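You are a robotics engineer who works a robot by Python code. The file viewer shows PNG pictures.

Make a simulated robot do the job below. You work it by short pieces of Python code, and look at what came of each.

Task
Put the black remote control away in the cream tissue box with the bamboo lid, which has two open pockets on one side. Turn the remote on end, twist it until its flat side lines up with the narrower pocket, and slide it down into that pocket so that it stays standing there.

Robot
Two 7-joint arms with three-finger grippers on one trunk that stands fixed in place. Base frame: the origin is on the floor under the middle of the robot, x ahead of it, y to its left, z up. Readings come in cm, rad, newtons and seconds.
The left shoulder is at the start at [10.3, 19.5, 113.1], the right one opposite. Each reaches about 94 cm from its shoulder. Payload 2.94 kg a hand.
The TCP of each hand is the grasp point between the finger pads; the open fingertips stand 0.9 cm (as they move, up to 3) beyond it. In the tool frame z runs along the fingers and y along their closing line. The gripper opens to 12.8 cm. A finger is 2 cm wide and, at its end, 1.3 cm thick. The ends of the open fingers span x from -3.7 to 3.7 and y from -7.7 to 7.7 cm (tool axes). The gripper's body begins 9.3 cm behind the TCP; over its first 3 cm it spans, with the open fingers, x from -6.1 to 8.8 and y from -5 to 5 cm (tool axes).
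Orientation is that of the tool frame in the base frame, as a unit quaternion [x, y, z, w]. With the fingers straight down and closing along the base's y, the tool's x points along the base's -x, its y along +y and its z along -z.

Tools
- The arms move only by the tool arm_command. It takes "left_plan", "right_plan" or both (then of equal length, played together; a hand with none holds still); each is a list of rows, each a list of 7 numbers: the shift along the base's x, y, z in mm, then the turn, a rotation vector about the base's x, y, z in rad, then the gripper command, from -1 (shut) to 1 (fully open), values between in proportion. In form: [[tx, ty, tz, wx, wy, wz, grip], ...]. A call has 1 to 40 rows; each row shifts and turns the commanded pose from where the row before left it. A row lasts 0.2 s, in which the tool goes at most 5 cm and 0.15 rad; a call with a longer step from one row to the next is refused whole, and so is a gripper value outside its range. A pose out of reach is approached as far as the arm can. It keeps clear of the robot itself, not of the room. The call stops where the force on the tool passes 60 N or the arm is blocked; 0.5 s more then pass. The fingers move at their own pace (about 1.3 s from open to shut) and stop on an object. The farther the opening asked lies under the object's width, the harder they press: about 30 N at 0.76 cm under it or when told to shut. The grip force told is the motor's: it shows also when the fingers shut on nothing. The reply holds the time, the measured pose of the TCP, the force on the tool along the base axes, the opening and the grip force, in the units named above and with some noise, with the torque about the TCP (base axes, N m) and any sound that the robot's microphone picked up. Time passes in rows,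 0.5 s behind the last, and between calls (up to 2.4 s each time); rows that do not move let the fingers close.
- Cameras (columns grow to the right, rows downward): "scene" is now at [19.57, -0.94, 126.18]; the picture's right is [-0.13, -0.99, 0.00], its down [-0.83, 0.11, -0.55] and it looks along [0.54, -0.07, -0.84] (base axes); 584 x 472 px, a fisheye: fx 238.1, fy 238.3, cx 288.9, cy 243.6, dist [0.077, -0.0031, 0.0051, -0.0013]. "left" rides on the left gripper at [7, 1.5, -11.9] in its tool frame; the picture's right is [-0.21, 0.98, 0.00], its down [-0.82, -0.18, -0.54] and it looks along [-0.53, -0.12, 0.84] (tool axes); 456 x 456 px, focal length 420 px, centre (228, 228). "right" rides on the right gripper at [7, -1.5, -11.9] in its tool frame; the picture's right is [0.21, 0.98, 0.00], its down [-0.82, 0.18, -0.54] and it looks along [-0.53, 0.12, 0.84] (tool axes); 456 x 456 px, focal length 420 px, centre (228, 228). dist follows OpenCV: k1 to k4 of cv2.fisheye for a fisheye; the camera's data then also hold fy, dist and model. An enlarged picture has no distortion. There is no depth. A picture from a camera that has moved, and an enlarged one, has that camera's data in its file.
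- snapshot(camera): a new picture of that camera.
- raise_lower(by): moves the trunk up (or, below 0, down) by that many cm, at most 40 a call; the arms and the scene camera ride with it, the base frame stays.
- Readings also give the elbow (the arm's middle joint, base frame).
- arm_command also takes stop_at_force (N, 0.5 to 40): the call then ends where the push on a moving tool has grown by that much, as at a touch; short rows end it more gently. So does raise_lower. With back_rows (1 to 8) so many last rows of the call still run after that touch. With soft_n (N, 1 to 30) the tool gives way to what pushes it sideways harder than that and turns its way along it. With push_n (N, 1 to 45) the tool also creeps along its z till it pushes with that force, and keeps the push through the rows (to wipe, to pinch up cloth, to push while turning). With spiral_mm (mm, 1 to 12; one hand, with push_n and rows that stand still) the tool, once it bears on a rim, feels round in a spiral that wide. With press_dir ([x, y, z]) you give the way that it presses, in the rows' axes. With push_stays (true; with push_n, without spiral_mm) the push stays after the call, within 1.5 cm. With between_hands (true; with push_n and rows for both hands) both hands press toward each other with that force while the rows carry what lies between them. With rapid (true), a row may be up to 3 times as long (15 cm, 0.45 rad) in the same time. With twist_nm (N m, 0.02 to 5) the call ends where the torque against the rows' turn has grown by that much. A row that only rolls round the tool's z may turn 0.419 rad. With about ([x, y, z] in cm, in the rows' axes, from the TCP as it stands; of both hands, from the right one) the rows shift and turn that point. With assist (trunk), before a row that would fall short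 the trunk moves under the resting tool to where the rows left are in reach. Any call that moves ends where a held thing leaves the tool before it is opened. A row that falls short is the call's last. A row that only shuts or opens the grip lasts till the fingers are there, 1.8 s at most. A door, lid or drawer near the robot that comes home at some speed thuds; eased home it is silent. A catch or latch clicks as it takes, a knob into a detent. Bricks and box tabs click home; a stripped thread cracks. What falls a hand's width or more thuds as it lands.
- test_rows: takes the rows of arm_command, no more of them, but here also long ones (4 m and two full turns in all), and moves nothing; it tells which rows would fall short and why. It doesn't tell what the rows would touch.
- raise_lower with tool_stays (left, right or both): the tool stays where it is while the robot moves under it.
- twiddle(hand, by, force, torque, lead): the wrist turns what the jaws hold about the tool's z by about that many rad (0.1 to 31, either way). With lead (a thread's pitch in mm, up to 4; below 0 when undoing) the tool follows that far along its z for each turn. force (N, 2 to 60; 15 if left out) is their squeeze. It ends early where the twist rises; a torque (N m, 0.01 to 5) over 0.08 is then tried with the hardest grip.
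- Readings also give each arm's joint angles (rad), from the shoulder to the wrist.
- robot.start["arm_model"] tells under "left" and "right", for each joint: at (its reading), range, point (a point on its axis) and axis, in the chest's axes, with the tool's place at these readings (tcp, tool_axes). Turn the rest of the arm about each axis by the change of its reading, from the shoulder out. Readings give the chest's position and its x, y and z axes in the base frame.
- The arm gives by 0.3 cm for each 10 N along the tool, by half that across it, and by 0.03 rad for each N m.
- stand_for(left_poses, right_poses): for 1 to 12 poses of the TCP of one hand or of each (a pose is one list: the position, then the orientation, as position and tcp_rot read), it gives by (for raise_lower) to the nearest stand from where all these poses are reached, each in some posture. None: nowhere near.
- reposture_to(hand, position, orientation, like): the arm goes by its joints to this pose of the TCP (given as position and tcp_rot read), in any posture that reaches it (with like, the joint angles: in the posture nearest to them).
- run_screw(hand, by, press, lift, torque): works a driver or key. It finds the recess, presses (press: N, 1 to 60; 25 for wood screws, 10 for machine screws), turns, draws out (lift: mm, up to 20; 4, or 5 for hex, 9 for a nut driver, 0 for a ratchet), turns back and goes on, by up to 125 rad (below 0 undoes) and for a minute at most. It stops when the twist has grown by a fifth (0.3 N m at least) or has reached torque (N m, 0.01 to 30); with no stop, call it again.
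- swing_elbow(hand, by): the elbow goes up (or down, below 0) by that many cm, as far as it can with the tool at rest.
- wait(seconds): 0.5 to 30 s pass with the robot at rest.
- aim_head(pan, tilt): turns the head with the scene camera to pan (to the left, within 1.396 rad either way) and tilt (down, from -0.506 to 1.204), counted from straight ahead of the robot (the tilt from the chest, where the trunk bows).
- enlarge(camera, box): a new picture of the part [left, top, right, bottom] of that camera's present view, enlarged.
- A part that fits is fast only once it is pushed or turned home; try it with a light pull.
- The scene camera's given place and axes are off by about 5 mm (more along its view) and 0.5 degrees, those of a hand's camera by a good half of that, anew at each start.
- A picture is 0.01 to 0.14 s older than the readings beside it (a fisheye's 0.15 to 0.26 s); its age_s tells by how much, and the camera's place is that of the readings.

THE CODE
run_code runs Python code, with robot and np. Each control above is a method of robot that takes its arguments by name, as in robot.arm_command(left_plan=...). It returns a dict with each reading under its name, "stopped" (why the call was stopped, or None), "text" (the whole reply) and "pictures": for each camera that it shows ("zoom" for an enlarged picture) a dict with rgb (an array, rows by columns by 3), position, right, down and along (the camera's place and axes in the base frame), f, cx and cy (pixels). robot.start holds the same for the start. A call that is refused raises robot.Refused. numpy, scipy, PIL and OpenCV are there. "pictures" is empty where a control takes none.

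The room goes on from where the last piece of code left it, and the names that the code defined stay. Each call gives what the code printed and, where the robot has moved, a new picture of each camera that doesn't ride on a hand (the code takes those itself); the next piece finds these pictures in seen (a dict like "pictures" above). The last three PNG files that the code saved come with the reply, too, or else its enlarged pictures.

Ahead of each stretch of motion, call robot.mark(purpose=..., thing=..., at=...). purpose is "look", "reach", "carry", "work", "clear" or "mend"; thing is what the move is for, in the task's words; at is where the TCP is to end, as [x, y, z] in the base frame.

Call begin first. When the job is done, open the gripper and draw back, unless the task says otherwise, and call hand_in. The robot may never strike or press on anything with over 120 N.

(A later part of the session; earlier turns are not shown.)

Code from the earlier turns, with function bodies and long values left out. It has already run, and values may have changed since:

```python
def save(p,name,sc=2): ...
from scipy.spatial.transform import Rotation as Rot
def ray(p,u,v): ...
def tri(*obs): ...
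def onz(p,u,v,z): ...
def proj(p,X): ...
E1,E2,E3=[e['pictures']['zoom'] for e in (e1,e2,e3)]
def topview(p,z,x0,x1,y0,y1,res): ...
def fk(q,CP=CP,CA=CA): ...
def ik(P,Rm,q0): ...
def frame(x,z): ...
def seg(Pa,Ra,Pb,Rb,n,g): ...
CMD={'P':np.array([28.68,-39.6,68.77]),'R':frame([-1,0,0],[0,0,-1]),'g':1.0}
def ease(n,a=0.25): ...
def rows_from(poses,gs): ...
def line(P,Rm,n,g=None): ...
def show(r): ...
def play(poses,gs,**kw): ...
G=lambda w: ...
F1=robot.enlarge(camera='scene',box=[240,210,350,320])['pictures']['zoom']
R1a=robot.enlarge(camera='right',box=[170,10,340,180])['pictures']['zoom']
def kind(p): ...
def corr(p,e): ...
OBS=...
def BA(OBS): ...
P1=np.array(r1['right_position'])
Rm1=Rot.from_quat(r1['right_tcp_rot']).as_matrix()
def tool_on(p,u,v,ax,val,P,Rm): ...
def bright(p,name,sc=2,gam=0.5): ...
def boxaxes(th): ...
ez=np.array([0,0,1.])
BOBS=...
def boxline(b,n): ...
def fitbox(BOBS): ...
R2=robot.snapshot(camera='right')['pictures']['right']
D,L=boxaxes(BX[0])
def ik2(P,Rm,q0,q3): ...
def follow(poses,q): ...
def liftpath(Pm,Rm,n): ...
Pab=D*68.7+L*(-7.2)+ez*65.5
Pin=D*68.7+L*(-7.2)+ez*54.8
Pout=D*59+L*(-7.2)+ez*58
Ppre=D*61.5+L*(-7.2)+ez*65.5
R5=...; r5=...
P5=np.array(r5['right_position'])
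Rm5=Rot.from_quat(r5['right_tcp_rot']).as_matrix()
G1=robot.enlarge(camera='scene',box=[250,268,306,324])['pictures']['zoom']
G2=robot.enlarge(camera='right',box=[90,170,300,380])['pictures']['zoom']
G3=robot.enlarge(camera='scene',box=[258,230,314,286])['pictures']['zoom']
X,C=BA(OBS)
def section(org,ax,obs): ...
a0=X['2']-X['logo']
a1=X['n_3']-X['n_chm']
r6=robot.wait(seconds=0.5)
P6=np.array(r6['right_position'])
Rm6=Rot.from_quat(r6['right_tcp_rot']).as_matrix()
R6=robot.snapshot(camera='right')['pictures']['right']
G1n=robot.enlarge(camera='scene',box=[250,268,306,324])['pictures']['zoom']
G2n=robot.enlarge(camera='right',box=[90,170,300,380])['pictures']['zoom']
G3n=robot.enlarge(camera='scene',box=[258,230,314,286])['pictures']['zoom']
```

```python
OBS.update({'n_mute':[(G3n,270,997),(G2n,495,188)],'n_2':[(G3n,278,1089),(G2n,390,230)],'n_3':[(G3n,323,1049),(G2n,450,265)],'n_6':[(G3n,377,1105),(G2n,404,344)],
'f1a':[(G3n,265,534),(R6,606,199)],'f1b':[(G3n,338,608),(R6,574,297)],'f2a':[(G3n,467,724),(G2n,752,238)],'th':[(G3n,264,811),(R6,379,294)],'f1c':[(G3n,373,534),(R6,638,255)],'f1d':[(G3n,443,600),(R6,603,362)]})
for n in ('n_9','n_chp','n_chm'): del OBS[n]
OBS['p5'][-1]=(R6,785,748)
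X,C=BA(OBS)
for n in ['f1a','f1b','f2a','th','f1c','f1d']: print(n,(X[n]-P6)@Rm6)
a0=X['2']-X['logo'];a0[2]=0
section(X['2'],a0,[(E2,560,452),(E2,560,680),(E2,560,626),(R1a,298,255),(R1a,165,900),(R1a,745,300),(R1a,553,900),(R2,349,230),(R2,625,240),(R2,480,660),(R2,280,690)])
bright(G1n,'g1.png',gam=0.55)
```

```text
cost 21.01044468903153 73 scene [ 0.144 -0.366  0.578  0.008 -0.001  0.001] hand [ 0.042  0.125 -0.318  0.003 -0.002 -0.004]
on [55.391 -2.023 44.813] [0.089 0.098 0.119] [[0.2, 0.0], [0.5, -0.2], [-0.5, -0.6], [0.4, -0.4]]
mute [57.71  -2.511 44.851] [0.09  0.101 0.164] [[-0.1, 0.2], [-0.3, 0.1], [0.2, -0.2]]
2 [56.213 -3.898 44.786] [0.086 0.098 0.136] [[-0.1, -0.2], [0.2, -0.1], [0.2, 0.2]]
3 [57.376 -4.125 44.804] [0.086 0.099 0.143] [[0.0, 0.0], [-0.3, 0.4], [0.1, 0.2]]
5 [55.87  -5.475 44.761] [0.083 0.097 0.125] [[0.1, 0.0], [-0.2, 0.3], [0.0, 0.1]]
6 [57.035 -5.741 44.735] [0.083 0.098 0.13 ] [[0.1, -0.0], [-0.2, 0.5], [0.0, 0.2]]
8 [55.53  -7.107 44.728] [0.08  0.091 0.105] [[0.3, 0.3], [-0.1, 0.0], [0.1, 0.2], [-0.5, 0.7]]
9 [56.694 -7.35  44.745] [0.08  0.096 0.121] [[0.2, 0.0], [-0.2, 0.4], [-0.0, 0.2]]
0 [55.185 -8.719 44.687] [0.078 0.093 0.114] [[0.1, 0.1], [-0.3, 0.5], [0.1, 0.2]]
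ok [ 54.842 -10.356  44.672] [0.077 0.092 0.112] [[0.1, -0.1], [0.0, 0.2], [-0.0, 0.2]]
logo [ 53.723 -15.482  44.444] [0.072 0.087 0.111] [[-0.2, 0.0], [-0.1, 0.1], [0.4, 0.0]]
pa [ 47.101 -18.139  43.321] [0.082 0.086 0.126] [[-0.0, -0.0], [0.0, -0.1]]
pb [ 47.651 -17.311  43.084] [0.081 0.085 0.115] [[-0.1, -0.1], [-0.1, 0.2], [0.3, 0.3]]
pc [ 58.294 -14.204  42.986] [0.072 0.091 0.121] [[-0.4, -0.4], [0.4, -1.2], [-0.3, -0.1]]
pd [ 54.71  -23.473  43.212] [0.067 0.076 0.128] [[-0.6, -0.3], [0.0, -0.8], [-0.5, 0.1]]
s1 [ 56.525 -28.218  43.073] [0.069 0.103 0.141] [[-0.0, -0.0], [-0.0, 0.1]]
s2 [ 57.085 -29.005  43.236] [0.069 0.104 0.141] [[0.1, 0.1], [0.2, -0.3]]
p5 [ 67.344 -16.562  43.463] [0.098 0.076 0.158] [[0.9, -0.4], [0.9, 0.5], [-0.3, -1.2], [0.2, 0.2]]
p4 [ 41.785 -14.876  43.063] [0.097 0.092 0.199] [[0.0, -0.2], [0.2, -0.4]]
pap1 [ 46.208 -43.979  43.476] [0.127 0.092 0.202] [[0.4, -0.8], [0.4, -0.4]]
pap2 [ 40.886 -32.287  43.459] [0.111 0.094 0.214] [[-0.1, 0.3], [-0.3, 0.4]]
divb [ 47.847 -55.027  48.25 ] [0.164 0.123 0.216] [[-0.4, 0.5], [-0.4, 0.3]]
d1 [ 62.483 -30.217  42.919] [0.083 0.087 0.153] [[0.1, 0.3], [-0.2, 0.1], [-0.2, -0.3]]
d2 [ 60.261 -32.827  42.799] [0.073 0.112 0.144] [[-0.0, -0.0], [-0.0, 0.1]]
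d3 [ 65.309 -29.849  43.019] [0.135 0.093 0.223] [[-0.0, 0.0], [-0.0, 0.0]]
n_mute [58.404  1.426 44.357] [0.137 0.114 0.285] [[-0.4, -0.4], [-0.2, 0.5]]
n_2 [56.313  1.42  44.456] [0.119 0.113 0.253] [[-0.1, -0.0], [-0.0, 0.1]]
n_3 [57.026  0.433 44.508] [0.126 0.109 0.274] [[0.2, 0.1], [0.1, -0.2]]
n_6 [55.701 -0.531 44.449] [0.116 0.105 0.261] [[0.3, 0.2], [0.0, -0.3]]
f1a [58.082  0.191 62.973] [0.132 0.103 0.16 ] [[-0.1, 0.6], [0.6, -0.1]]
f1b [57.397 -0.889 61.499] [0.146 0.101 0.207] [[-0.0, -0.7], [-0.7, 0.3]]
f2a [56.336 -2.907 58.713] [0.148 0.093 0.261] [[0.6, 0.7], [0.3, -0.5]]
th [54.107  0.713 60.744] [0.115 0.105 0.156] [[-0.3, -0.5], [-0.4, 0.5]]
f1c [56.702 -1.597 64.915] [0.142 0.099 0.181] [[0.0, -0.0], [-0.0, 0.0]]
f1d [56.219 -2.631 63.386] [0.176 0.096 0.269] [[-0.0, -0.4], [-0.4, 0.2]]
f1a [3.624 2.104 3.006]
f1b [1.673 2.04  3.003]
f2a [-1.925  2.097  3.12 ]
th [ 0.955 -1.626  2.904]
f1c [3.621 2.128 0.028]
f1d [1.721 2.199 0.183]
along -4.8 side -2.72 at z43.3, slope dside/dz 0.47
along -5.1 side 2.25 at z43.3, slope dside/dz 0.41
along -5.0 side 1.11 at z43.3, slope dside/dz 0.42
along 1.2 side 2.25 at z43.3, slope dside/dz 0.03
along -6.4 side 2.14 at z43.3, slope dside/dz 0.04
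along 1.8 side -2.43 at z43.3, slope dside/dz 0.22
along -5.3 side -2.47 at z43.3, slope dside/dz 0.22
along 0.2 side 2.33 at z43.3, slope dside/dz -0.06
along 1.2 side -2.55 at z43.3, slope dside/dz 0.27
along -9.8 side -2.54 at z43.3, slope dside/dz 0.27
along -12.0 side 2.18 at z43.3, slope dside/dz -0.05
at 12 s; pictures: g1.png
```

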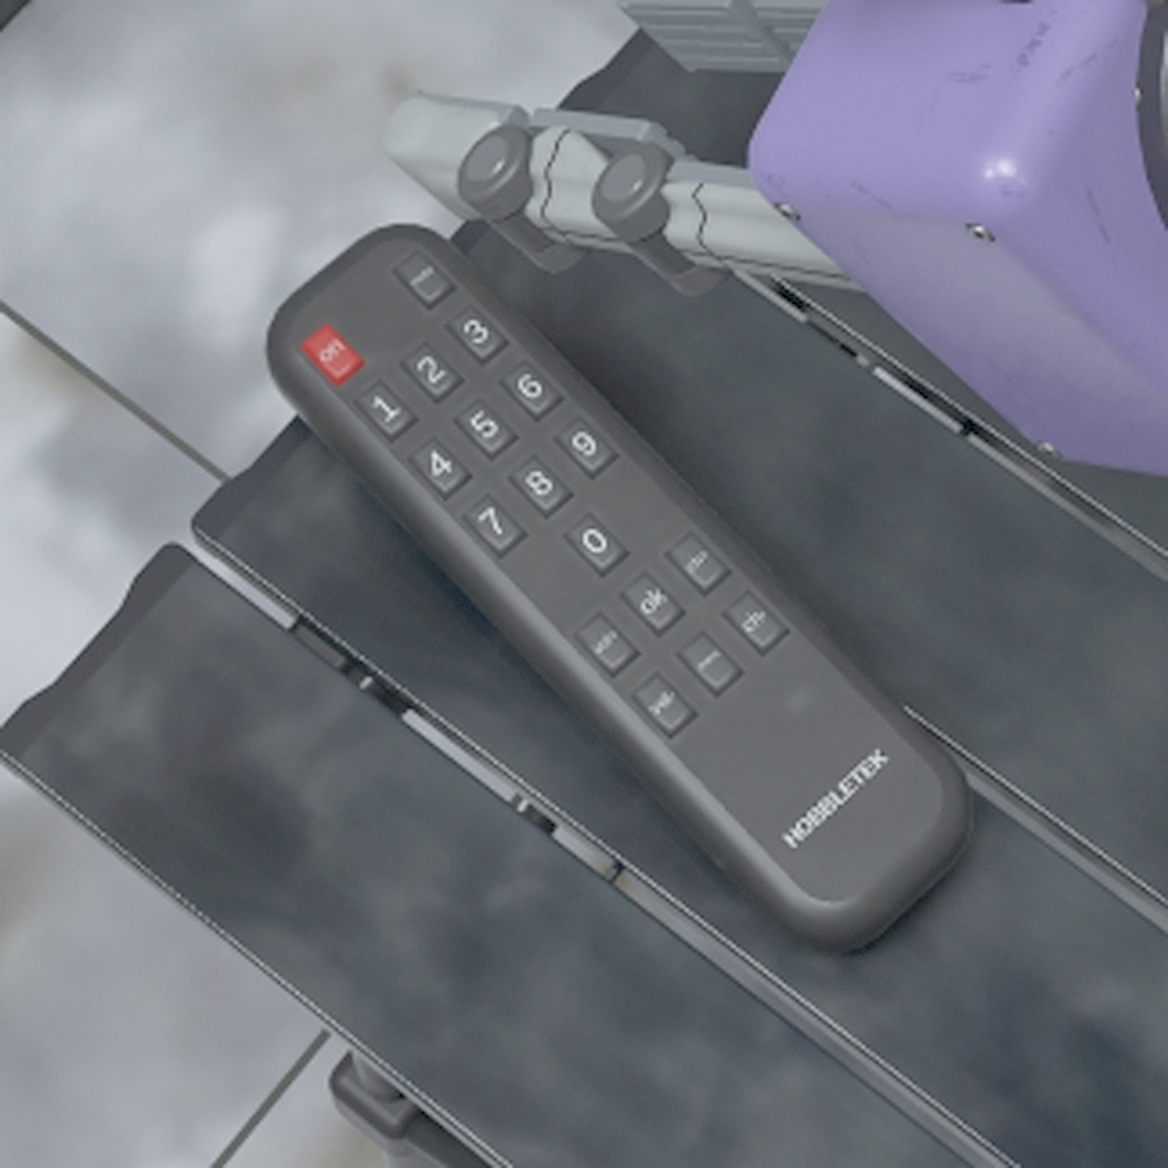

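```python
cb=[onz(C(G1n),u/2,v/2,44.7) for u,v in [(431,369),(484,425),(538,483),(594,541),(652,602)]]
lg=onz(C(G1n),835/2,798/2,44.45)
print(np.array(cb),lg,np.linalg.norm(cb[0]-lg),np.linalg.norm(X['2']-X['logo']))
ax=cb[0]-lg;ax[2]=0;ax/=np.linalg.norm(ax);print(ax,np.degrees(np.arctan2(ax[1],ax[0])))
print('ends',[(onz(C(G1n),u/2,v/2,43.6)-cb[0])@ax for u,v in [(320,268),(920,902)]])
Pg=cb[0]-ax*2.7;Pg[2]=45.7;print(Pg)
q6=np.array(r6['right_joint angles'])
for sg in (1,-1):
    Rg=frame(ax*sg,-ez);Rii=frame(ez*sg,D)
    ps=line(Pg+ez*6,Rg,12)[0]+[(Pg,Rg)]
    o=follow(ps,q6);print(sg,o[-2],o[-1],fk(o[-1][0])[2][3])
    print(robot.test_rows(right_plan=rows_from(ps,[0]*len(ps)))['text'])
    ps2=[(Pg+ez*10,Rg),(Ppre,Rii),(Pab,Rii),(Pin,Rii),(Pout,Rii)]
    print(robot.test_rows(right_plan=rows_from(ps+ps2,[0]*(len(ps)+5)))['text'])
    w=Rot.from_matrix(Rii@Rg.T).as_rotvec();print(np.linalg.norm(w))
    pp=[(Pg+ez*10+(Ppre-Pg-ez*10)*t,Rot.from_rotvec(w*t).as_matrix()@Rg) for t in np.linspace(0,1,11)]+ps2[2:]
    for (p,R),(q,e) in zip(pp,follow(pp,o[-1][0])): print('  ',p,q,round(e,2),fk(q)[2][3])
```

```text
[[56.224  1.418 44.7  ]
 [54.893  0.477 44.7  ]
 [53.538 -0.465 44.7  ]
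 [52.198 -1.432 44.7  ]
 [50.814 -2.415 44.7  ]] [46.605 -5.42  44.45 ] 11.80510247457474 11.854112122626942
[0.815 0.579 0.   ] 35.41208634852028
ends [np.float64(3.679432726959941), np.float64(-14.152926758787805)]
[54.023 -0.146 45.7  ]
1 (array([ 0.92 ,  0.028, -0.231,  1.227,  0.07 , -1.548,  2.993]), np.float64(0.0001242007351891965)) (array([ 0.961,  0.015, -0.228,  0.983,  0.071, -1.346,  2.988]), np.float64(0.0013391654966275976)) [ 25.263 -14.311  80.034]
every row is in reach
right hand would fall short: row 15, 16, 17, 18 (row 15: the arm would meet the robot's body; short by 27.2 cm and 1.047 rad; another posture of the arm reaches the last pose; with assist the robot looks for a place from which the rows are in reach)
2.007634271320373
   [54.023 -0.146 55.7  ] [ 0.914  0.032 -0.229  1.354  0.072 -1.669  2.998] 0.0 [ 23.898 -15.35   79.299]
   [52.397 -5.038 56.68 ] [ 0.719  0.023 -0.178  1.617 -0.08  -1.607  3.002] 0.0 [ 17.213 -16.852  77.119]
   [50.772 -9.931 57.66 ] [ 0.544 -0.003 -0.125  1.806 -0.204 -1.476  3.002] 0.0 [ 10.779 -17.338  76.313]
   [ 49.146 -14.823  58.64 ] [ 0.383 -0.053 -0.057  1.936 -0.297 -1.283  3.002] 0.0 [  4.779 -16.651  76.621]
   [ 47.521 -19.715  59.62 ] [ 0.245 -0.128  0.033  2.012 -0.352 -1.042  3.002] 0.0 [ -0.211 -14.784  77.781]
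   [ 45.895 -24.607  60.6  ] [ 0.145 -0.216  0.146  2.041 -0.358 -0.774  3.002] 0.0 [ -3.544 -12.268  79.279]
   [ 44.269 -29.5    61.58 ] [ 0.094 -0.295  0.276  2.029 -0.315 -0.508  3.002] 0.0 [-5.05  -9.982 80.473]
   [ 42.644 -34.392  62.56 ] [ 0.09  -0.346  0.416  1.983 -0.231 -0.263  3.002] 0.0 [-5.125 -8.595 80.96 ]
   [ 41.018 -39.284  63.54 ] [ 0.123 -0.363  0.552  1.912 -0.118 -0.046  3.002] 0.0 [-4.314 -8.329 80.717]
   [ 39.393 -44.176  64.52 ] [ 0.176 -0.345  0.672  1.823  0.012  0.146  3.002] 0.0 [-3.006 -9.124 79.949]
   [ 37.767 -49.069  65.5  ] [ 0.235 -0.298  0.768  1.719  0.156  0.32   3.002] 0.0 [ -1.419 -10.854  78.916]
   [ 42.792 -54.225  65.5  ] [ 0.371 -0.163  0.846  1.602  0.174  0.258  2.991] 0.0 [  3.205 -15.315  76.983]
   [ 42.792 -54.225  54.8  ] [ 0.443 -0.014  0.794  1.105  0.234  0.606  3.002] 0.0 [  6.483 -20.243  76.316]
   [ 36.022 -47.278  58.   ] [ 0.244 -0.24   0.726  1.436  0.203  0.562  2.991] 0.0 [ -1.04  -12.77   78.355]
-1 (array([ 1.223,  0.462, -1.056,  1.242,  0.797, -1.298,  0.384]), np.float64(7.357413968685136e-05)) (array([ 1.211,  0.361, -1.079,  0.996,  0.784, -1.148,  0.296]), np.float64(0.0014322872597981255)) [ 34.116 -22.329  85.301]
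every row is in reach
every row is in reach
2.007634271320373
   [54.023 -0.146 55.7  ] [ 1.241  0.512 -1.035  1.37   0.819 -1.387  0.429] 0.0 [ 35.717 -27.254  87.745]
   [52.397 -5.038 56.68 ] [ 1.119  0.654 -1.027  1.636  0.616 -1.378  0.647] 0.0 [ 32.365 -33.257  87.218]
   [50.772 -9.931 57.66 ] [ 0.993  0.766 -1.015  1.828  0.391 -1.374  0.836] 0.0 [ 28.493 -37.962  87.152]
   [ 49.146 -14.823  58.64 ] [ 0.861  0.855 -1.001  1.959  0.151 -1.371  1.009] 0.0 [ 24.325 -41.67   87.443]
   [ 47.521 -19.715  59.62 ] [ 0.728  0.924 -0.984  2.036 -0.097 -1.367  1.182] 0.0 [ 20.14  -44.512  88.048]
   [ 45.895 -24.607  60.6  ] [ 0.6    0.974 -0.966  2.064 -0.339 -1.371  1.365] 0.0 [ 16.258 -46.564  88.869]
   [ 44.269 -29.5    61.58 ] [ 0.488  1.006 -0.945  2.049 -0.561 -1.392  1.56 ] 0.0 [ 12.945 -47.914  89.722]
   [ 42.644 -34.392  62.56 ] [ 0.398  1.022 -0.92   1.999 -0.748 -1.438  1.761] 0.0 [ 10.311 -48.677  90.403]
   [ 41.018 -39.284  63.54 ] [ 0.329  1.023 -0.889  1.923 -0.89  -1.504  1.958] 0.0 [  8.31  -48.981  90.778]
   [ 39.393 -44.176  64.52 ] [ 0.28   1.011 -0.847  1.828 -0.985 -1.579  2.147] 0.0 [  6.837 -48.938  90.813]
   [ 37.767 -49.069  65.5  ] [ 0.249  0.991 -0.794  1.72  -1.039 -1.653  2.328] 0.0 [  5.82  -48.643  90.545]
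   [ 42.792 -54.225  65.5  ] [ 0.318  1.039 -0.748  1.601 -0.959 -1.52   2.38 ] 0.0 [  8.521 -49.5    91.48 ]
   [ 42.792 -54.225  54.8  ] [ 0.462  0.794 -0.844  1.107 -1.064 -1.42   2.597] 0.0 [ 11.05  -42.811  84.434]
   [ 36.022 -47.278  58.   ] [ 0.31   0.817 -0.863  1.44  -1.112 -1.627  2.448] 0.0 [  5.902 -44.091  85.642]
at 12 s; pictures: scene
```

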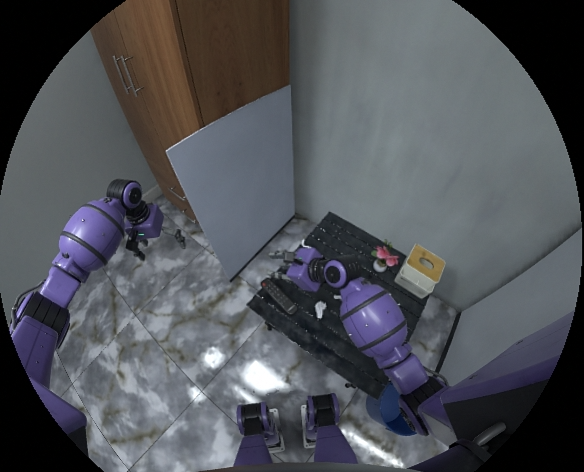

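```python
ext=[tool_on(F1,143,465,1,y,P1,Rm1) for y in (-3.5,-2,0)];print(ext)
Pg=cb[0]-ax*2.3;Pg[2]=45.7;Rg=frame(-ax,-ez)
if max(e[0] for e in ext)<10.8:
    robot.mark(purpose='mend',thing='black remote control',at=Pg.tolist())
    ps,gs=line(Pg+ez*4.5,Rg,26,G(6.6))
    rows=np.array(rows_from(ps,gs));print(np.linalg.norm(rows[:,3:6],axis=1).max())
    print('lowest finger',min((p+R@np.array([a,b,3]))[2] for p,R in ps for a in (-3.7,3.7) for b in (-4.6,4.6)))
    r7=play(ps,gs)
    R7=robot.snapshot(camera='right')['pictures']['right'];bright(R7,'r7.png',gam=0.7)
    F7=robot.enlarge(camera='scene',box=[245,255,315,325])['pictures']['zoom'];bright(F7,'f7.png',gam=0.7)
```

```text
[array([  8.63 ,  -3.5  , -16.906]), array([  9.202,  -2.   , -14.345]), array([  9.964,   0.   , -10.932])]
0.13122176433843438
lowest finger 47.2
time_s: 17.3
left_position: [62.15, 33.25, 67.45]
left_tcp_rot: [-0.001, 1.0, 0.0, 0.0]
left_contact_force: [-0.1, 0.0, -0.4]
left_wrist_torque: [-0.01, 0.0, -0.01]
left_opening: 12.79
left_gripper_force: 0.0
left_joint angles: [1.028, 0.932, -0.408, 1.379, 0.97, -1.562, 0.372]
left_elbow: [29.88, 43.34, 93.08]
right_position: [54.41, 0.01, 50.12]
right_tcp_rot: [-0.306, 0.952, 0.0, 0.001]
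right_contact_force: [0.0, 0.0, 0.7]
right_wrist_torque: [0.02, 0.02, 0.02]
right_opening: 6.64
right_gripper_force: 0.1
right_joint angles: [1.225, 0.428, -1.063, 1.161, 0.792, -1.251, 0.349]
right_elbow: [34.84, -24.54, 86.67]
right joints allow a turn about the tool's z of: [3.491, -3.491]
trunk travel left (down, up): [-34.9, 19.8]
chest position: [6.51, -0.01, 114.13]
chest axes: [[0.8475, 0.0, -0.5308], [0.0, 1.0, 0.0], [0.5308, 0.0, 0.8475]]
head pan, tilt: [-0.131, 0.993]
at 17 s; pictures: scene, r7.png, f7.png
```

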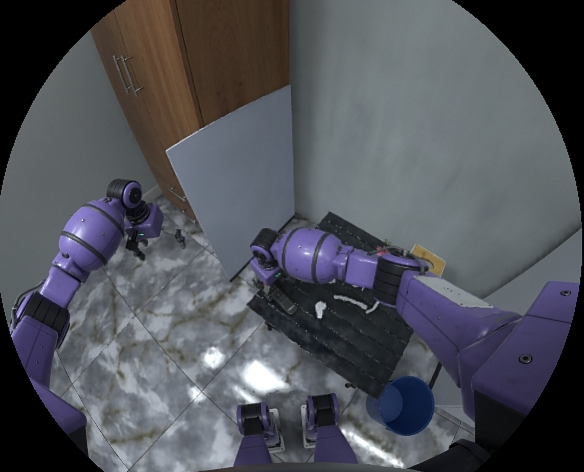

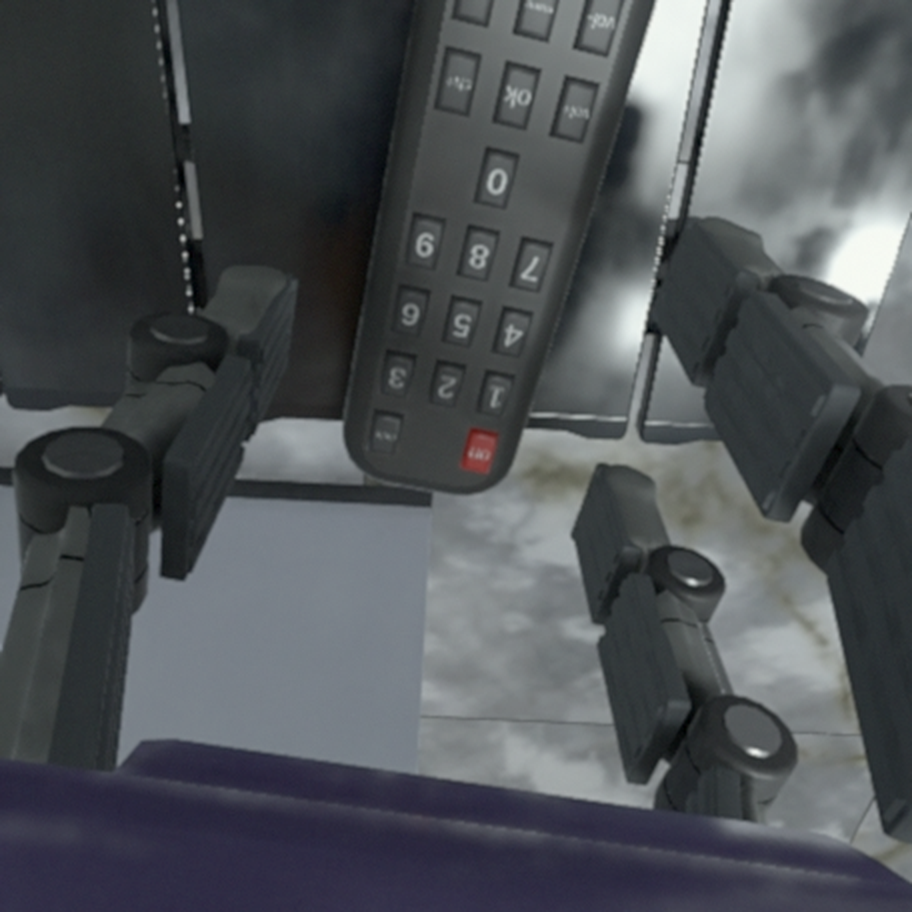

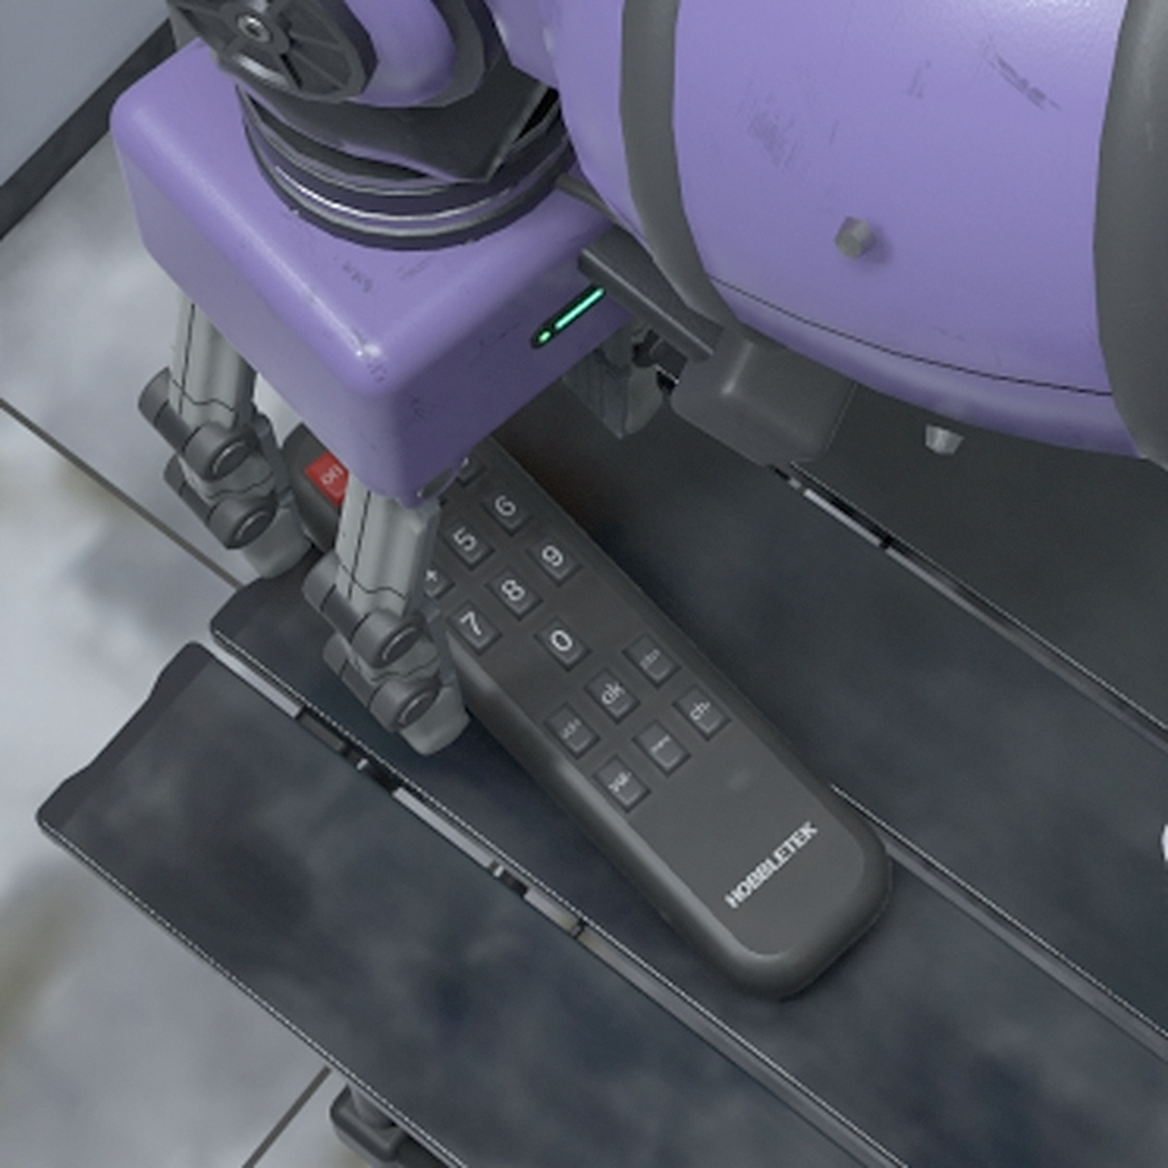

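```python
for n,uv in {'n_mute':(386,434),'n_2':(447,386),'n_3':(398,378),'n_6':(410,315)}.items(): OBS[n].append((R7,*uv))
OBS.update({'n_5':[(G1n,484,425),(R7,462,325),(F7,465,539)],'n_8':[(G1n,538,483),(R7,478,257),(F7,512,589)],'n_0':[(G1n,594,541),(R7,497,182),(F7,561,640)],'n_ok':[(G1n,652,602),(R7,517,97),(F7,611,692)],'n_9':[(G1n,585,444),(R7,425,245),(G2n,354,425)],'n_on':[(G1n,331,351),(R7,479,454)],'n_chp':[(G1n,698,561),(R7,458,82),(G2n,251,597)],'n_7':[(G1n,492,521),(R7,532,269)]})
X,C=BA(OBS)
P7=np.array(r7['right_position']);Rm7=Rot.from_quat(r7['right_tcp_rot']).as_matrix()
for n in ['n_on','n_mute','n_2','n_5','n_8','n_0','n_ok']: print(n,(X[n]-CMD['P'])@CMD['R'])
for n in ['f1a','f1b','f2a','th']: print(n,(X[n]-P6)@Rm6)
BX=fitbox(BOBS)
```

```text
cost 24.71501724059005 101 scene [ 0.163 -0.167  0.453  0.009 -0.001 -0.003] hand [-0.09   0.174 -0.394  0.003 -0.001 -0.007]
on [55.254 -2.045 44.828] [0.041 0.035 0.117] [[0.2, 0.1], [0.5, -0.1], [-0.5, -0.6], [0.3, -0.3]]
mute [57.584 -2.53  44.853] [0.053 0.044 0.163] [[-0.0, 0.3], [-0.3, 0.1], [0.1, -0.2]]
2 [56.083 -3.922 44.807] [0.042 0.044 0.135] [[-0.1, -0.1], [0.1, -0.1], [0.2, 0.2]]
3 [57.251 -4.147 44.822] [0.047 0.047 0.141] [[0.1, 0.1], [-0.3, 0.4], [0.1, 0.1]]
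5 [55.743 -5.501 44.793] [0.04  0.047 0.123] [[0.1, 0.1], [-0.2, 0.3], [0.0, 0.1]]
6 [56.912 -5.764 44.765] [0.044 0.049 0.127] [[0.1, -0.0], [-0.2, 0.4], [0.0, 0.2]]
8 [55.406 -7.135 44.768] [0.038 0.041 0.101] [[0.2, 0.3], [-0.1, 0.0], [0.1, 0.1], [-0.5, 0.7]]
9 [56.574 -7.375 44.785] [0.041 0.051 0.118] [[0.1, 0.0], [-0.2, 0.4], [-0.0, 0.1]]
0 [55.066 -8.748 44.735] [0.038 0.051 0.109] [[0.1, 0.1], [-0.3, 0.4], [0.1, 0.1]]
ok [ 54.726 -10.386  44.726] [0.039 0.055 0.106] [[0.1, -0.1], [0.0, 0.1], [-0.0, 0.2]]
logo [ 53.621 -15.516  44.509] [0.041 0.062 0.102] [[-0.2, -0.0], [-0.1, 0.0], [0.4, 0.1]]
pa [ 47.001 -18.19   43.402] [0.051 0.064 0.112] [[-0.0, -0.0], [0.0, -0.0]]
pb [ 47.548 -17.36   43.161] [0.049 0.06  0.102] [[-0.1, -0.2], [-0.1, 0.2], [0.4, 0.4]]
pc [ 58.194 -14.227  43.037] [0.045 0.065 0.115] [[-0.4, -0.4], [0.4, -1.1], [-0.3, -0.1]]
pd [ 54.636 -23.512  43.276] [0.051 0.068 0.113] [[-0.5, -0.3], [0.1, -0.7], [-0.3, 0.1]]
s1 [ 56.465 -28.262  43.132] [0.06  0.101 0.125] [[0.0, 0.0], [0.0, -0.0]]
s2 [ 57.029 -29.047  43.295] [0.062 0.102 0.125] [[0.1, 0.1], [0.2, -0.4]]
p5 [ 67.265 -16.56   43.493] [0.083 0.064 0.147] [[0.8, -0.3], [1.0, 0.5], [-0.3, -1.3], [0.5, 0.2]]
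p4 [ 41.692 -14.954  43.088] [0.074 0.062 0.181] [[0.0, -0.3], [0.3, -0.5]]
pap1 [ 46.212 -44.056  43.554] [0.121 0.079 0.186] [[0.4, -0.9], [0.4, -0.5]]
pap2 [ 40.851 -32.375  43.51 ] [0.099 0.083 0.197] [[-0.1, 0.3], [-0.2, 0.3]]
divb [ 47.875 -55.085  48.359] [0.156 0.11  0.204] [[-0.3, 0.4], [-0.4, 0.3]]
d1 [ 62.444 -30.238  42.978] [0.08  0.086 0.139] [[0.3, 0.4], [-0.2, 0.2], [-0.2, -0.2]]
d2 [ 60.218 -32.858  42.858] [0.069 0.111 0.129] [[0.0, 0.0], [0.0, -0.0]]
d3 [ 65.283 -29.865  43.065] [0.132 0.091 0.208] [[-0.0, 0.0], [-0.0, 0.0]]
n_mute [58.196  1.407 44.501] [0.079 0.05  0.186] [[-0.5, -0.4], [-0.3, 0.5], [-0.2, 0.1]]
n_2 [56.124  1.397 44.566] [0.068 0.05  0.18 ] [[-0.1, -0.0], [-0.0, 0.2], [-0.0, 0.1]]
n_3 [56.816  0.412 44.678] [0.074 0.047 0.191] [[0.1, 0.1], [-0.2, -0.2], [-0.3, -0.0]]
n_6 [55.5   -0.554 44.634] [0.069 0.044 0.196] [[0.2, -0.1], [-0.2, -0.4], [-0.1, -0.3]]
f1a [57.903  0.207 63.018] [0.099 0.054 0.152] [[-0.1, 0.6], [0.7, -0.1]]
f1b [57.218 -0.879 61.554] [0.118 0.052 0.199] [[-0.0, -0.6], [-0.6, 0.3]]
f2a [56.146 -2.904 58.811] [0.116 0.044 0.245] [[0.7, 0.8], [0.3, -0.5]]
th [53.924  0.711 60.797] [0.072 0.052 0.149] [[-0.3, -0.5], [-0.4, 0.5]]
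f1c [56.529 -1.582 64.956] [0.115 0.054 0.173] [[-0.0, 0.1], [0.0, -0.0]]
f1d [56.044 -2.62  63.44 ] [0.154 0.052 0.261] [[-0.0, -0.3], [-0.3, 0.1]]
n_5 [54.81   0.451 44.575] [0.073 0.045 0.19 ] [[0.1, -0.1], [-0.1, 0.1], [-0.0, 0.2]]
n_8 [53.499 -0.497 44.485] [0.068 0.043 0.192] [[0.0, -0.3], [-0.0, 0.1], [-0.0, 0.4]]
n_0 [52.13  -1.472 44.547] [0.062 0.04  0.185] [[0.1, -0.2], [-0.0, 0.0], [-0.1, 0.2]]
n_ok [50.769 -2.463 44.512] [0.055 0.038 0.174] [[0.0, -0.4], [0.0, 0.2], [0.1, 0.6]]
n_9 [54.15  -1.502 44.584] [0.063 0.041 0.197] [[0.0, -0.1], [0.0, -0.3], [-0.0, -0.2]]
n_on [56.804  3.367 44.548] [0.077 0.058 0.175] [[-0.0, -0.2], [0.2, -0.2]]
n_chp [51.458 -3.444 44.528] [0.05  0.036 0.184] [[0.0, 0.1], [0.2, 0.3], [0.1, 0.2]]
n_7 [52.77   0.474 44.587] [0.063 0.048 0.181] [[0.1, 0.1], [-0.0, 0.2]]
n_on [-3.901  1.252  5.652]
n_mute [-3.901 -1.153  5.699]
n_2 [-2.207  0.04   5.634]
n_5 [-0.587  0.03   5.625]
n_8 [1.03  0.017 5.715]
n_0 [2.712 0.016 5.653]
n_ok [ 4.394 -0.003  5.688]
f1a [3.609 1.951 2.903]
f1b [1.663 1.891 2.889]
f2a [-1.911  1.947  2.968]
th [ 0.935 -1.771  2.782]
{'th': -0.794, 'dpf': 69.49, 'dlf': 72.836, 'dlb': 84.293, 'll': 3.762, 'lr': -10.456, 'ldv': -4.48, 'zp': 50.199, 'zl': 53.014, 'zdv': 48.441, 'zb': 85.5, 'dbf': 41.638} [-0.029 -0.019  0.022  0.025 -0.033  0.035 -0.004 -0.076 -0.037  0.057  0.072 -0.009  0.009  0.038  0.014  0.017 -0.012 -0.048 -0.025 -0.04  -0.041  0.023
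  0.004  0.038  0.035  0.023 -0.023 -0.009  0.009 -0.006  0.007  0.001 -0.002]
at 17 s; pictures: none, as the robot has not moved
```

```python
robot.mark(purpose='mend',thing='black remote control',at=[Pg[0],Pg[1],45.6])
dz=[5,5,5,5,5,5,4,3,2]+[1.2]*11
gg=[G(6.2),G(5.8)]+[G(5.5)]*18
r8=robot.arm_command(right_plan=[[0,0,-d,0,0,0,g] for d,g in zip(dz,gg)],stop_at_force=3)
print(r8['text'])
R8=robot.snapshot(camera='right')['pictures']['right'];bright(R8,'r8.png',gam=0.7)
```

```text
time_s: 20.9
left_position: [62.14, 33.24, 67.46]
left_tcp_rot: [-0.001, 1.0, 0.0, 0.0]
left_contact_force: [-0.3, -0.3, -0.1]
left_wrist_torque: [0.0, -0.02, 0.03]
left_opening: 12.79
left_gripper_force: 0.0
left_joint angles: [1.028, 0.932, -0.408, 1.379, 0.97, -1.562, 0.372]
left_elbow: [29.88, 43.34, 93.08]
right_position: [54.44, -0.1, 45.79]
right_tcp_rot: [-0.304, 0.953, 0.001, 0.0]
right_contact_force: [-0.3, 0.2, 0.6]
right_wrist_torque: [-0.01, 0.04, 0.04]
right_opening: 5.53
right_gripper_force: 0.1
right_joint angles: [1.215, 0.347, -1.068, 0.969, 0.78, -1.143, 0.281]
right_elbow: [34.12, -21.85, 85.41]
right joints allow a turn about the tool's z of: [3.491, -3.491]
trunk travel left (down, up): [-34.9, 19.8]
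chest position: [6.5, -0.01, 114.13]
chest axes: [[0.8476, 0.0, -0.5307], [0.0, 1.0, 0.0], [0.5307, 0.0, 0.8476]]
head pan, tilt: [-0.131, 0.993]
stopped in row 15 (right hand): the force on the tool changed by as much as was asked; the commanded pose now lies on the row's line, as far along as the tool got
at 21 s; pictures: scene, r8.png
```

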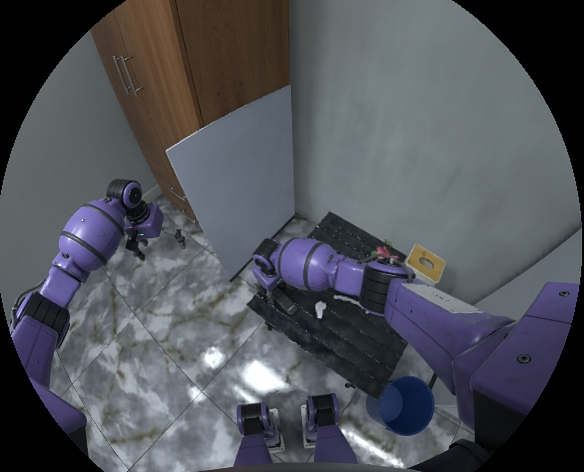

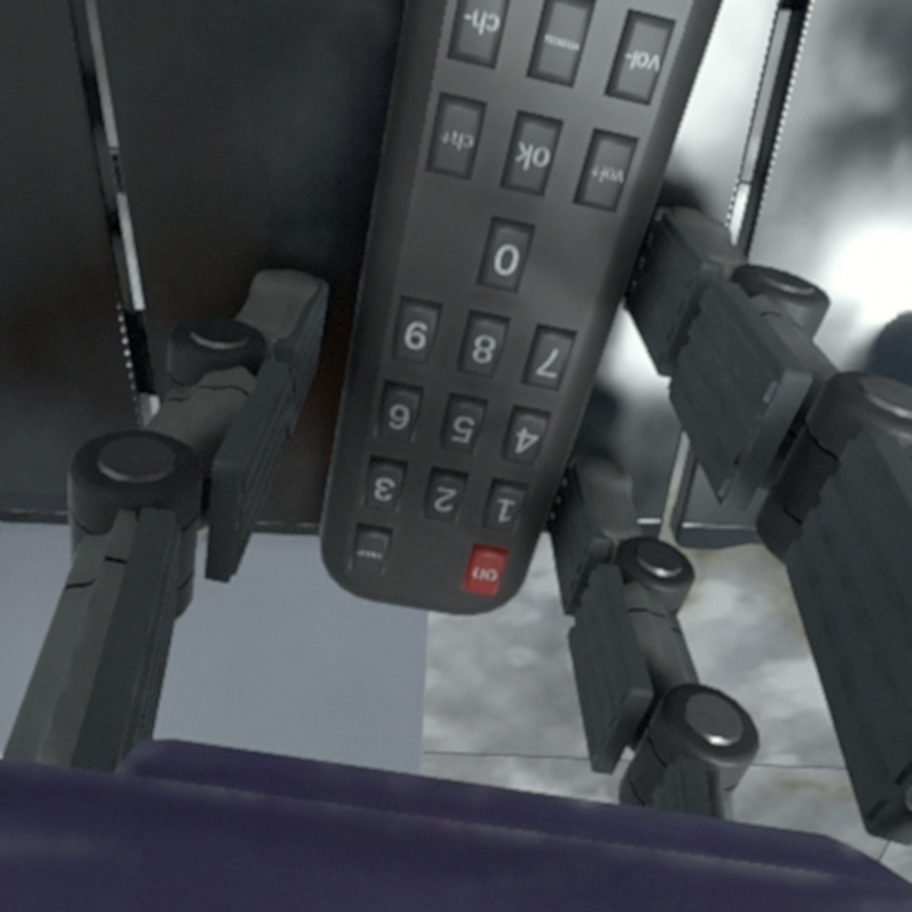

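```python
CMD['P']=np.array([CMD['P'][0],CMD['P'][1],45.79]);CMD['g']=G(5.5)
robot.mark(purpose='mend',thing='black remote control',at=CMD['P'].tolist())
r9=play([(CMD['P'],CMD['R'])]*5,[G(4.8),G(4.0),-1,-1,-1])
R9=robot.snapshot(camera='right')['pictures']['right'];bright(R9,'r9.png',gam=0.7)
F9=robot.enlarge(camera='scene',box=[245,255,315,325])['pictures']['zoom'];bright(F9,'f9.png',gam=0.7)
```

```text
time_s: 22.6
left_position: [62.14, 33.25, 67.46]
left_tcp_rot: [-0.001, 1.0, 0.0, 0.0]
left_contact_force: [0.3, 0.6, -0.2]
left_mean force: [-0.1, 0.03, 0.2]
left_wrist_torque: [0.01, 0.02, 0.01]
left_opening: 12.79
left_gripper_force: 0.0
left_joint angles: [1.028, 0.932, -0.408, 1.379, 0.97, -1.562, 0.372]
left_elbow: [29.88, 43.34, 93.08]
right_position: [54.44, -0.09, 45.84]
right_tcp_rot: [-0.304, 0.953, 0.001, 0.0]
right_contact_force: [-0.9, -0.2, 3.2]
right_mean force: [-0.16, -0.02, 1.3]
right_wrist_torque: [0.08, -0.11, 0.0]
right_opening: 4.57
right_gripper_force: 29.7
right_joint angles: [1.215, 0.347, -1.068, 0.969, 0.782, -1.145, 0.279]
right_elbow: [33.99, -21.93, 85.61]
right joints allow a turn about the tool's z of: [3.491, -3.491]
trunk travel left (down, up): [-34.9, 19.8]
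chest position: [6.48, -0.01, 114.13]
chest axes: [[0.8476, 0.0, -0.5306], [0.0, 1.0, 0.0], [0.5306, 0.0, 0.8476]]
head pan, tilt: [-0.131, 0.993]
at 23 s; pictures: scene, r9.png, f9.png
```

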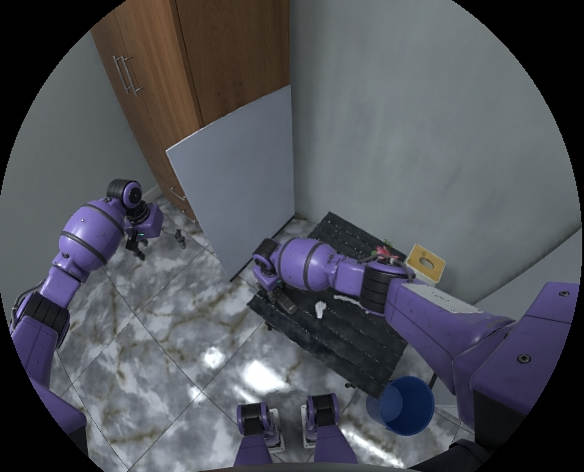

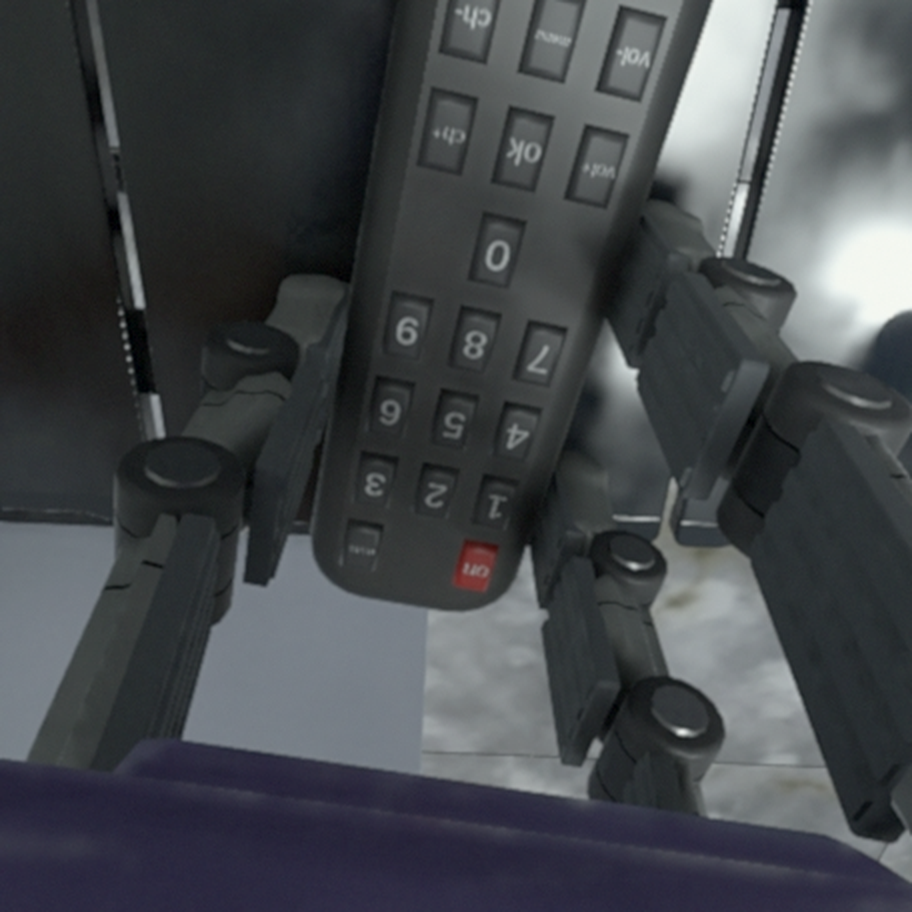

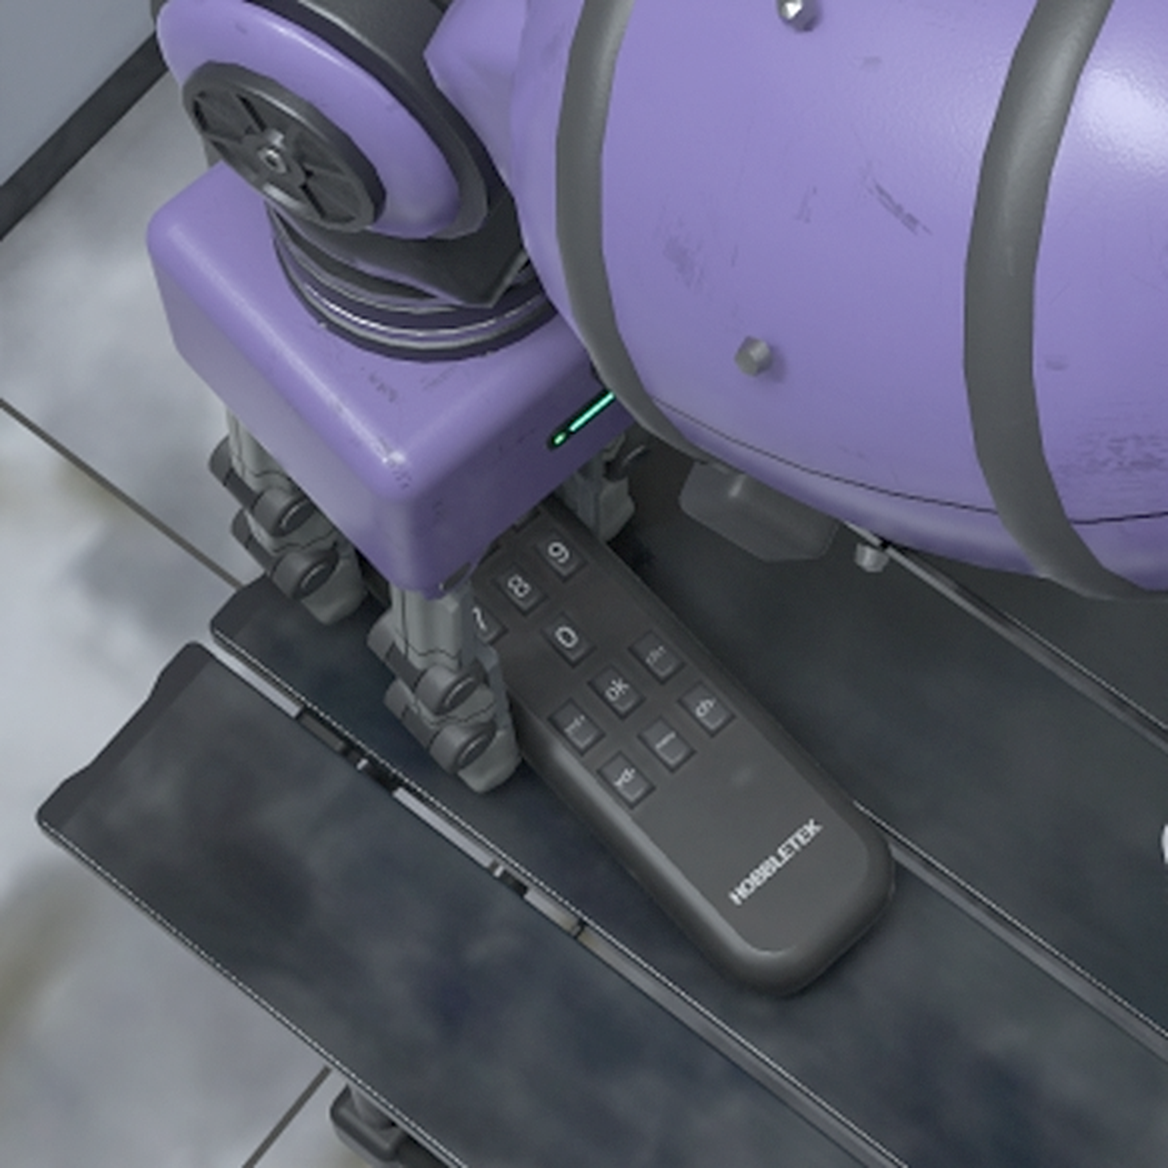

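```python
D,L=boxaxes(BX[0]);Ri=frame(-ez,D);TIP=np.array([11.8,0,2.2])
Ppre=D*62.5+L*(-7.45)+ez*63.6;Pab=D*69+L*(-7.45)+ez*63.6;Pin=D*69+L*(-7.45)+ez*54.8;Pout=D*59+L*(-7.45)+ez*58
Pa=CMD['P'].copy();w=Rot.from_matrix(Ri@CMD['R'].T).as_rotvec()
c1=Pa+ez*11;c2=D*46+L*(-2)+ez*62.5
tt=np.linspace(0,1,400)[:,None];B=(1-tt)**3*Pa+3*(1-tt)**2*tt*c1+3*(1-tt)*tt**2*c2+tt**3*Ppre
sl=np.r_[0,np.cumsum(np.linalg.norm(np.diff(B,axis=0),axis=1))];sl=0.5*sl/sl[-1]+0.5*tt[:,0]
ps=[]
for t in ease(34,0.18)[1:]:
    p=np.array([np.interp(t,sl,B[:,i]) for i in range(3)])
    u=max(0,(t-0.08)/0.92);k=(u*u/0.3 if u<0.15 else u-0.075)/0.925
    ps.append((p,Rot.from_rotvec(w*k).as_matrix()@CMD['R']))
tips=np.array([[(p+R@TIP)@D,(p+R@TIP)@L,(p+R@TIP)[2]] for p,R in ps]);print(tips[::3])
gap=min(np.hypot((p+R@np.array([a,b,3]))@D-67.4,(p+R@np.array([a,b,3]))@L-8.3) for p,R in ps for a in (-6,12) for b in (-3.6,3.6));print('flower gap',gap)
t=robot.test_rows(right_plan=rows_from(ps+[(Pab,Ri),(Pin,Ri),(Pout,Ri)],[-1]*37))['text'];print(t)
rows=np.array(rows_from(ps,[-1]*34));print(np.linalg.norm(rows[:,:3],axis=1).max(),np.linalg.norm(rows[:,3:6],axis=1).max())
if t=='every row is in reach' and gap>5 and tips[9:,2].min()>46:
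    robot.mark(purpose='carry',thing='black remote control',at=Ppre.tolist())
    r10=play(ps,[-1]*34)
    R10=robot.snapshot(camera='right')['pictures']['right'];bright(R10,'r10.png',gam=0.7)
    F10=robot.enlarge(camera='scene',box=[388,245,468,325])['pictures']['zoom'];bright(F10,'f10.png',gam=0.7)
```

```text
[[36.171 27.167 43.773]
 [36.328 26.403 46.168]
 [36.822 23.169 49.025]
 [37.266 18.94  50.05 ]
 [38.373 14.43  50.367]
 [40.275  9.895 50.431]
 [42.996  5.501 50.421]
 [46.566  1.374 50.468]
 [51.028 -2.337 50.661]
 [56.441 -5.373 51.047]
 [62.138 -7.123 51.555]
 [64.7   -7.45  51.8  ]]
flower gap 10.323427519359697
every row is in reach
22.051808650304928 0.07968252532020406
time_s: 29.9
left_position: [62.15, 33.25, 67.46]
left_tcp_rot: [-0.001, 1.0, 0.0, 0.0]
left_contact_force: [0.2, 0.2, 0.1]
left_wrist_torque: [0.01, -0.01, -0.01]
left_opening: 12.79
left_gripper_force: 0.1
left_joint angles: [1.028, 0.934, -0.408, 1.381, 0.97, -1.564, 0.372]
left_elbow: [29.88, 43.34, 93.08]
right_position: [38.52, -49.86, 63.59]
right_tcp_rot: [0.275, 0.65, -0.276, 0.652]
right_contact_force: [1.3, 1.0, -0.7]
right_wrist_torque: [0.0, 0.02, -0.01]
right_opening: 4.57
right_gripper_force: 29.2
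right_joint angles: [0.272, 0.948, -0.787, 1.621, -1.052, -1.607, 2.365]
right_elbow: [6.14, -47.57, 89.59]
right joints allow a turn about the tool's z of: [0.698, -5.76]
trunk travel left (down, up): [-34.9, 19.8]
chest position: [6.56, 0.02, 114.25]
chest axes: [[0.8472, 0.0, -0.5313], [0.0, 1.0, 0.0001], [0.5313, -0.0001, 0.8472]]
head pan, tilt: [-0.131, 0.993]
at 30 s; pictures: scene, r10.png, f10.png
```

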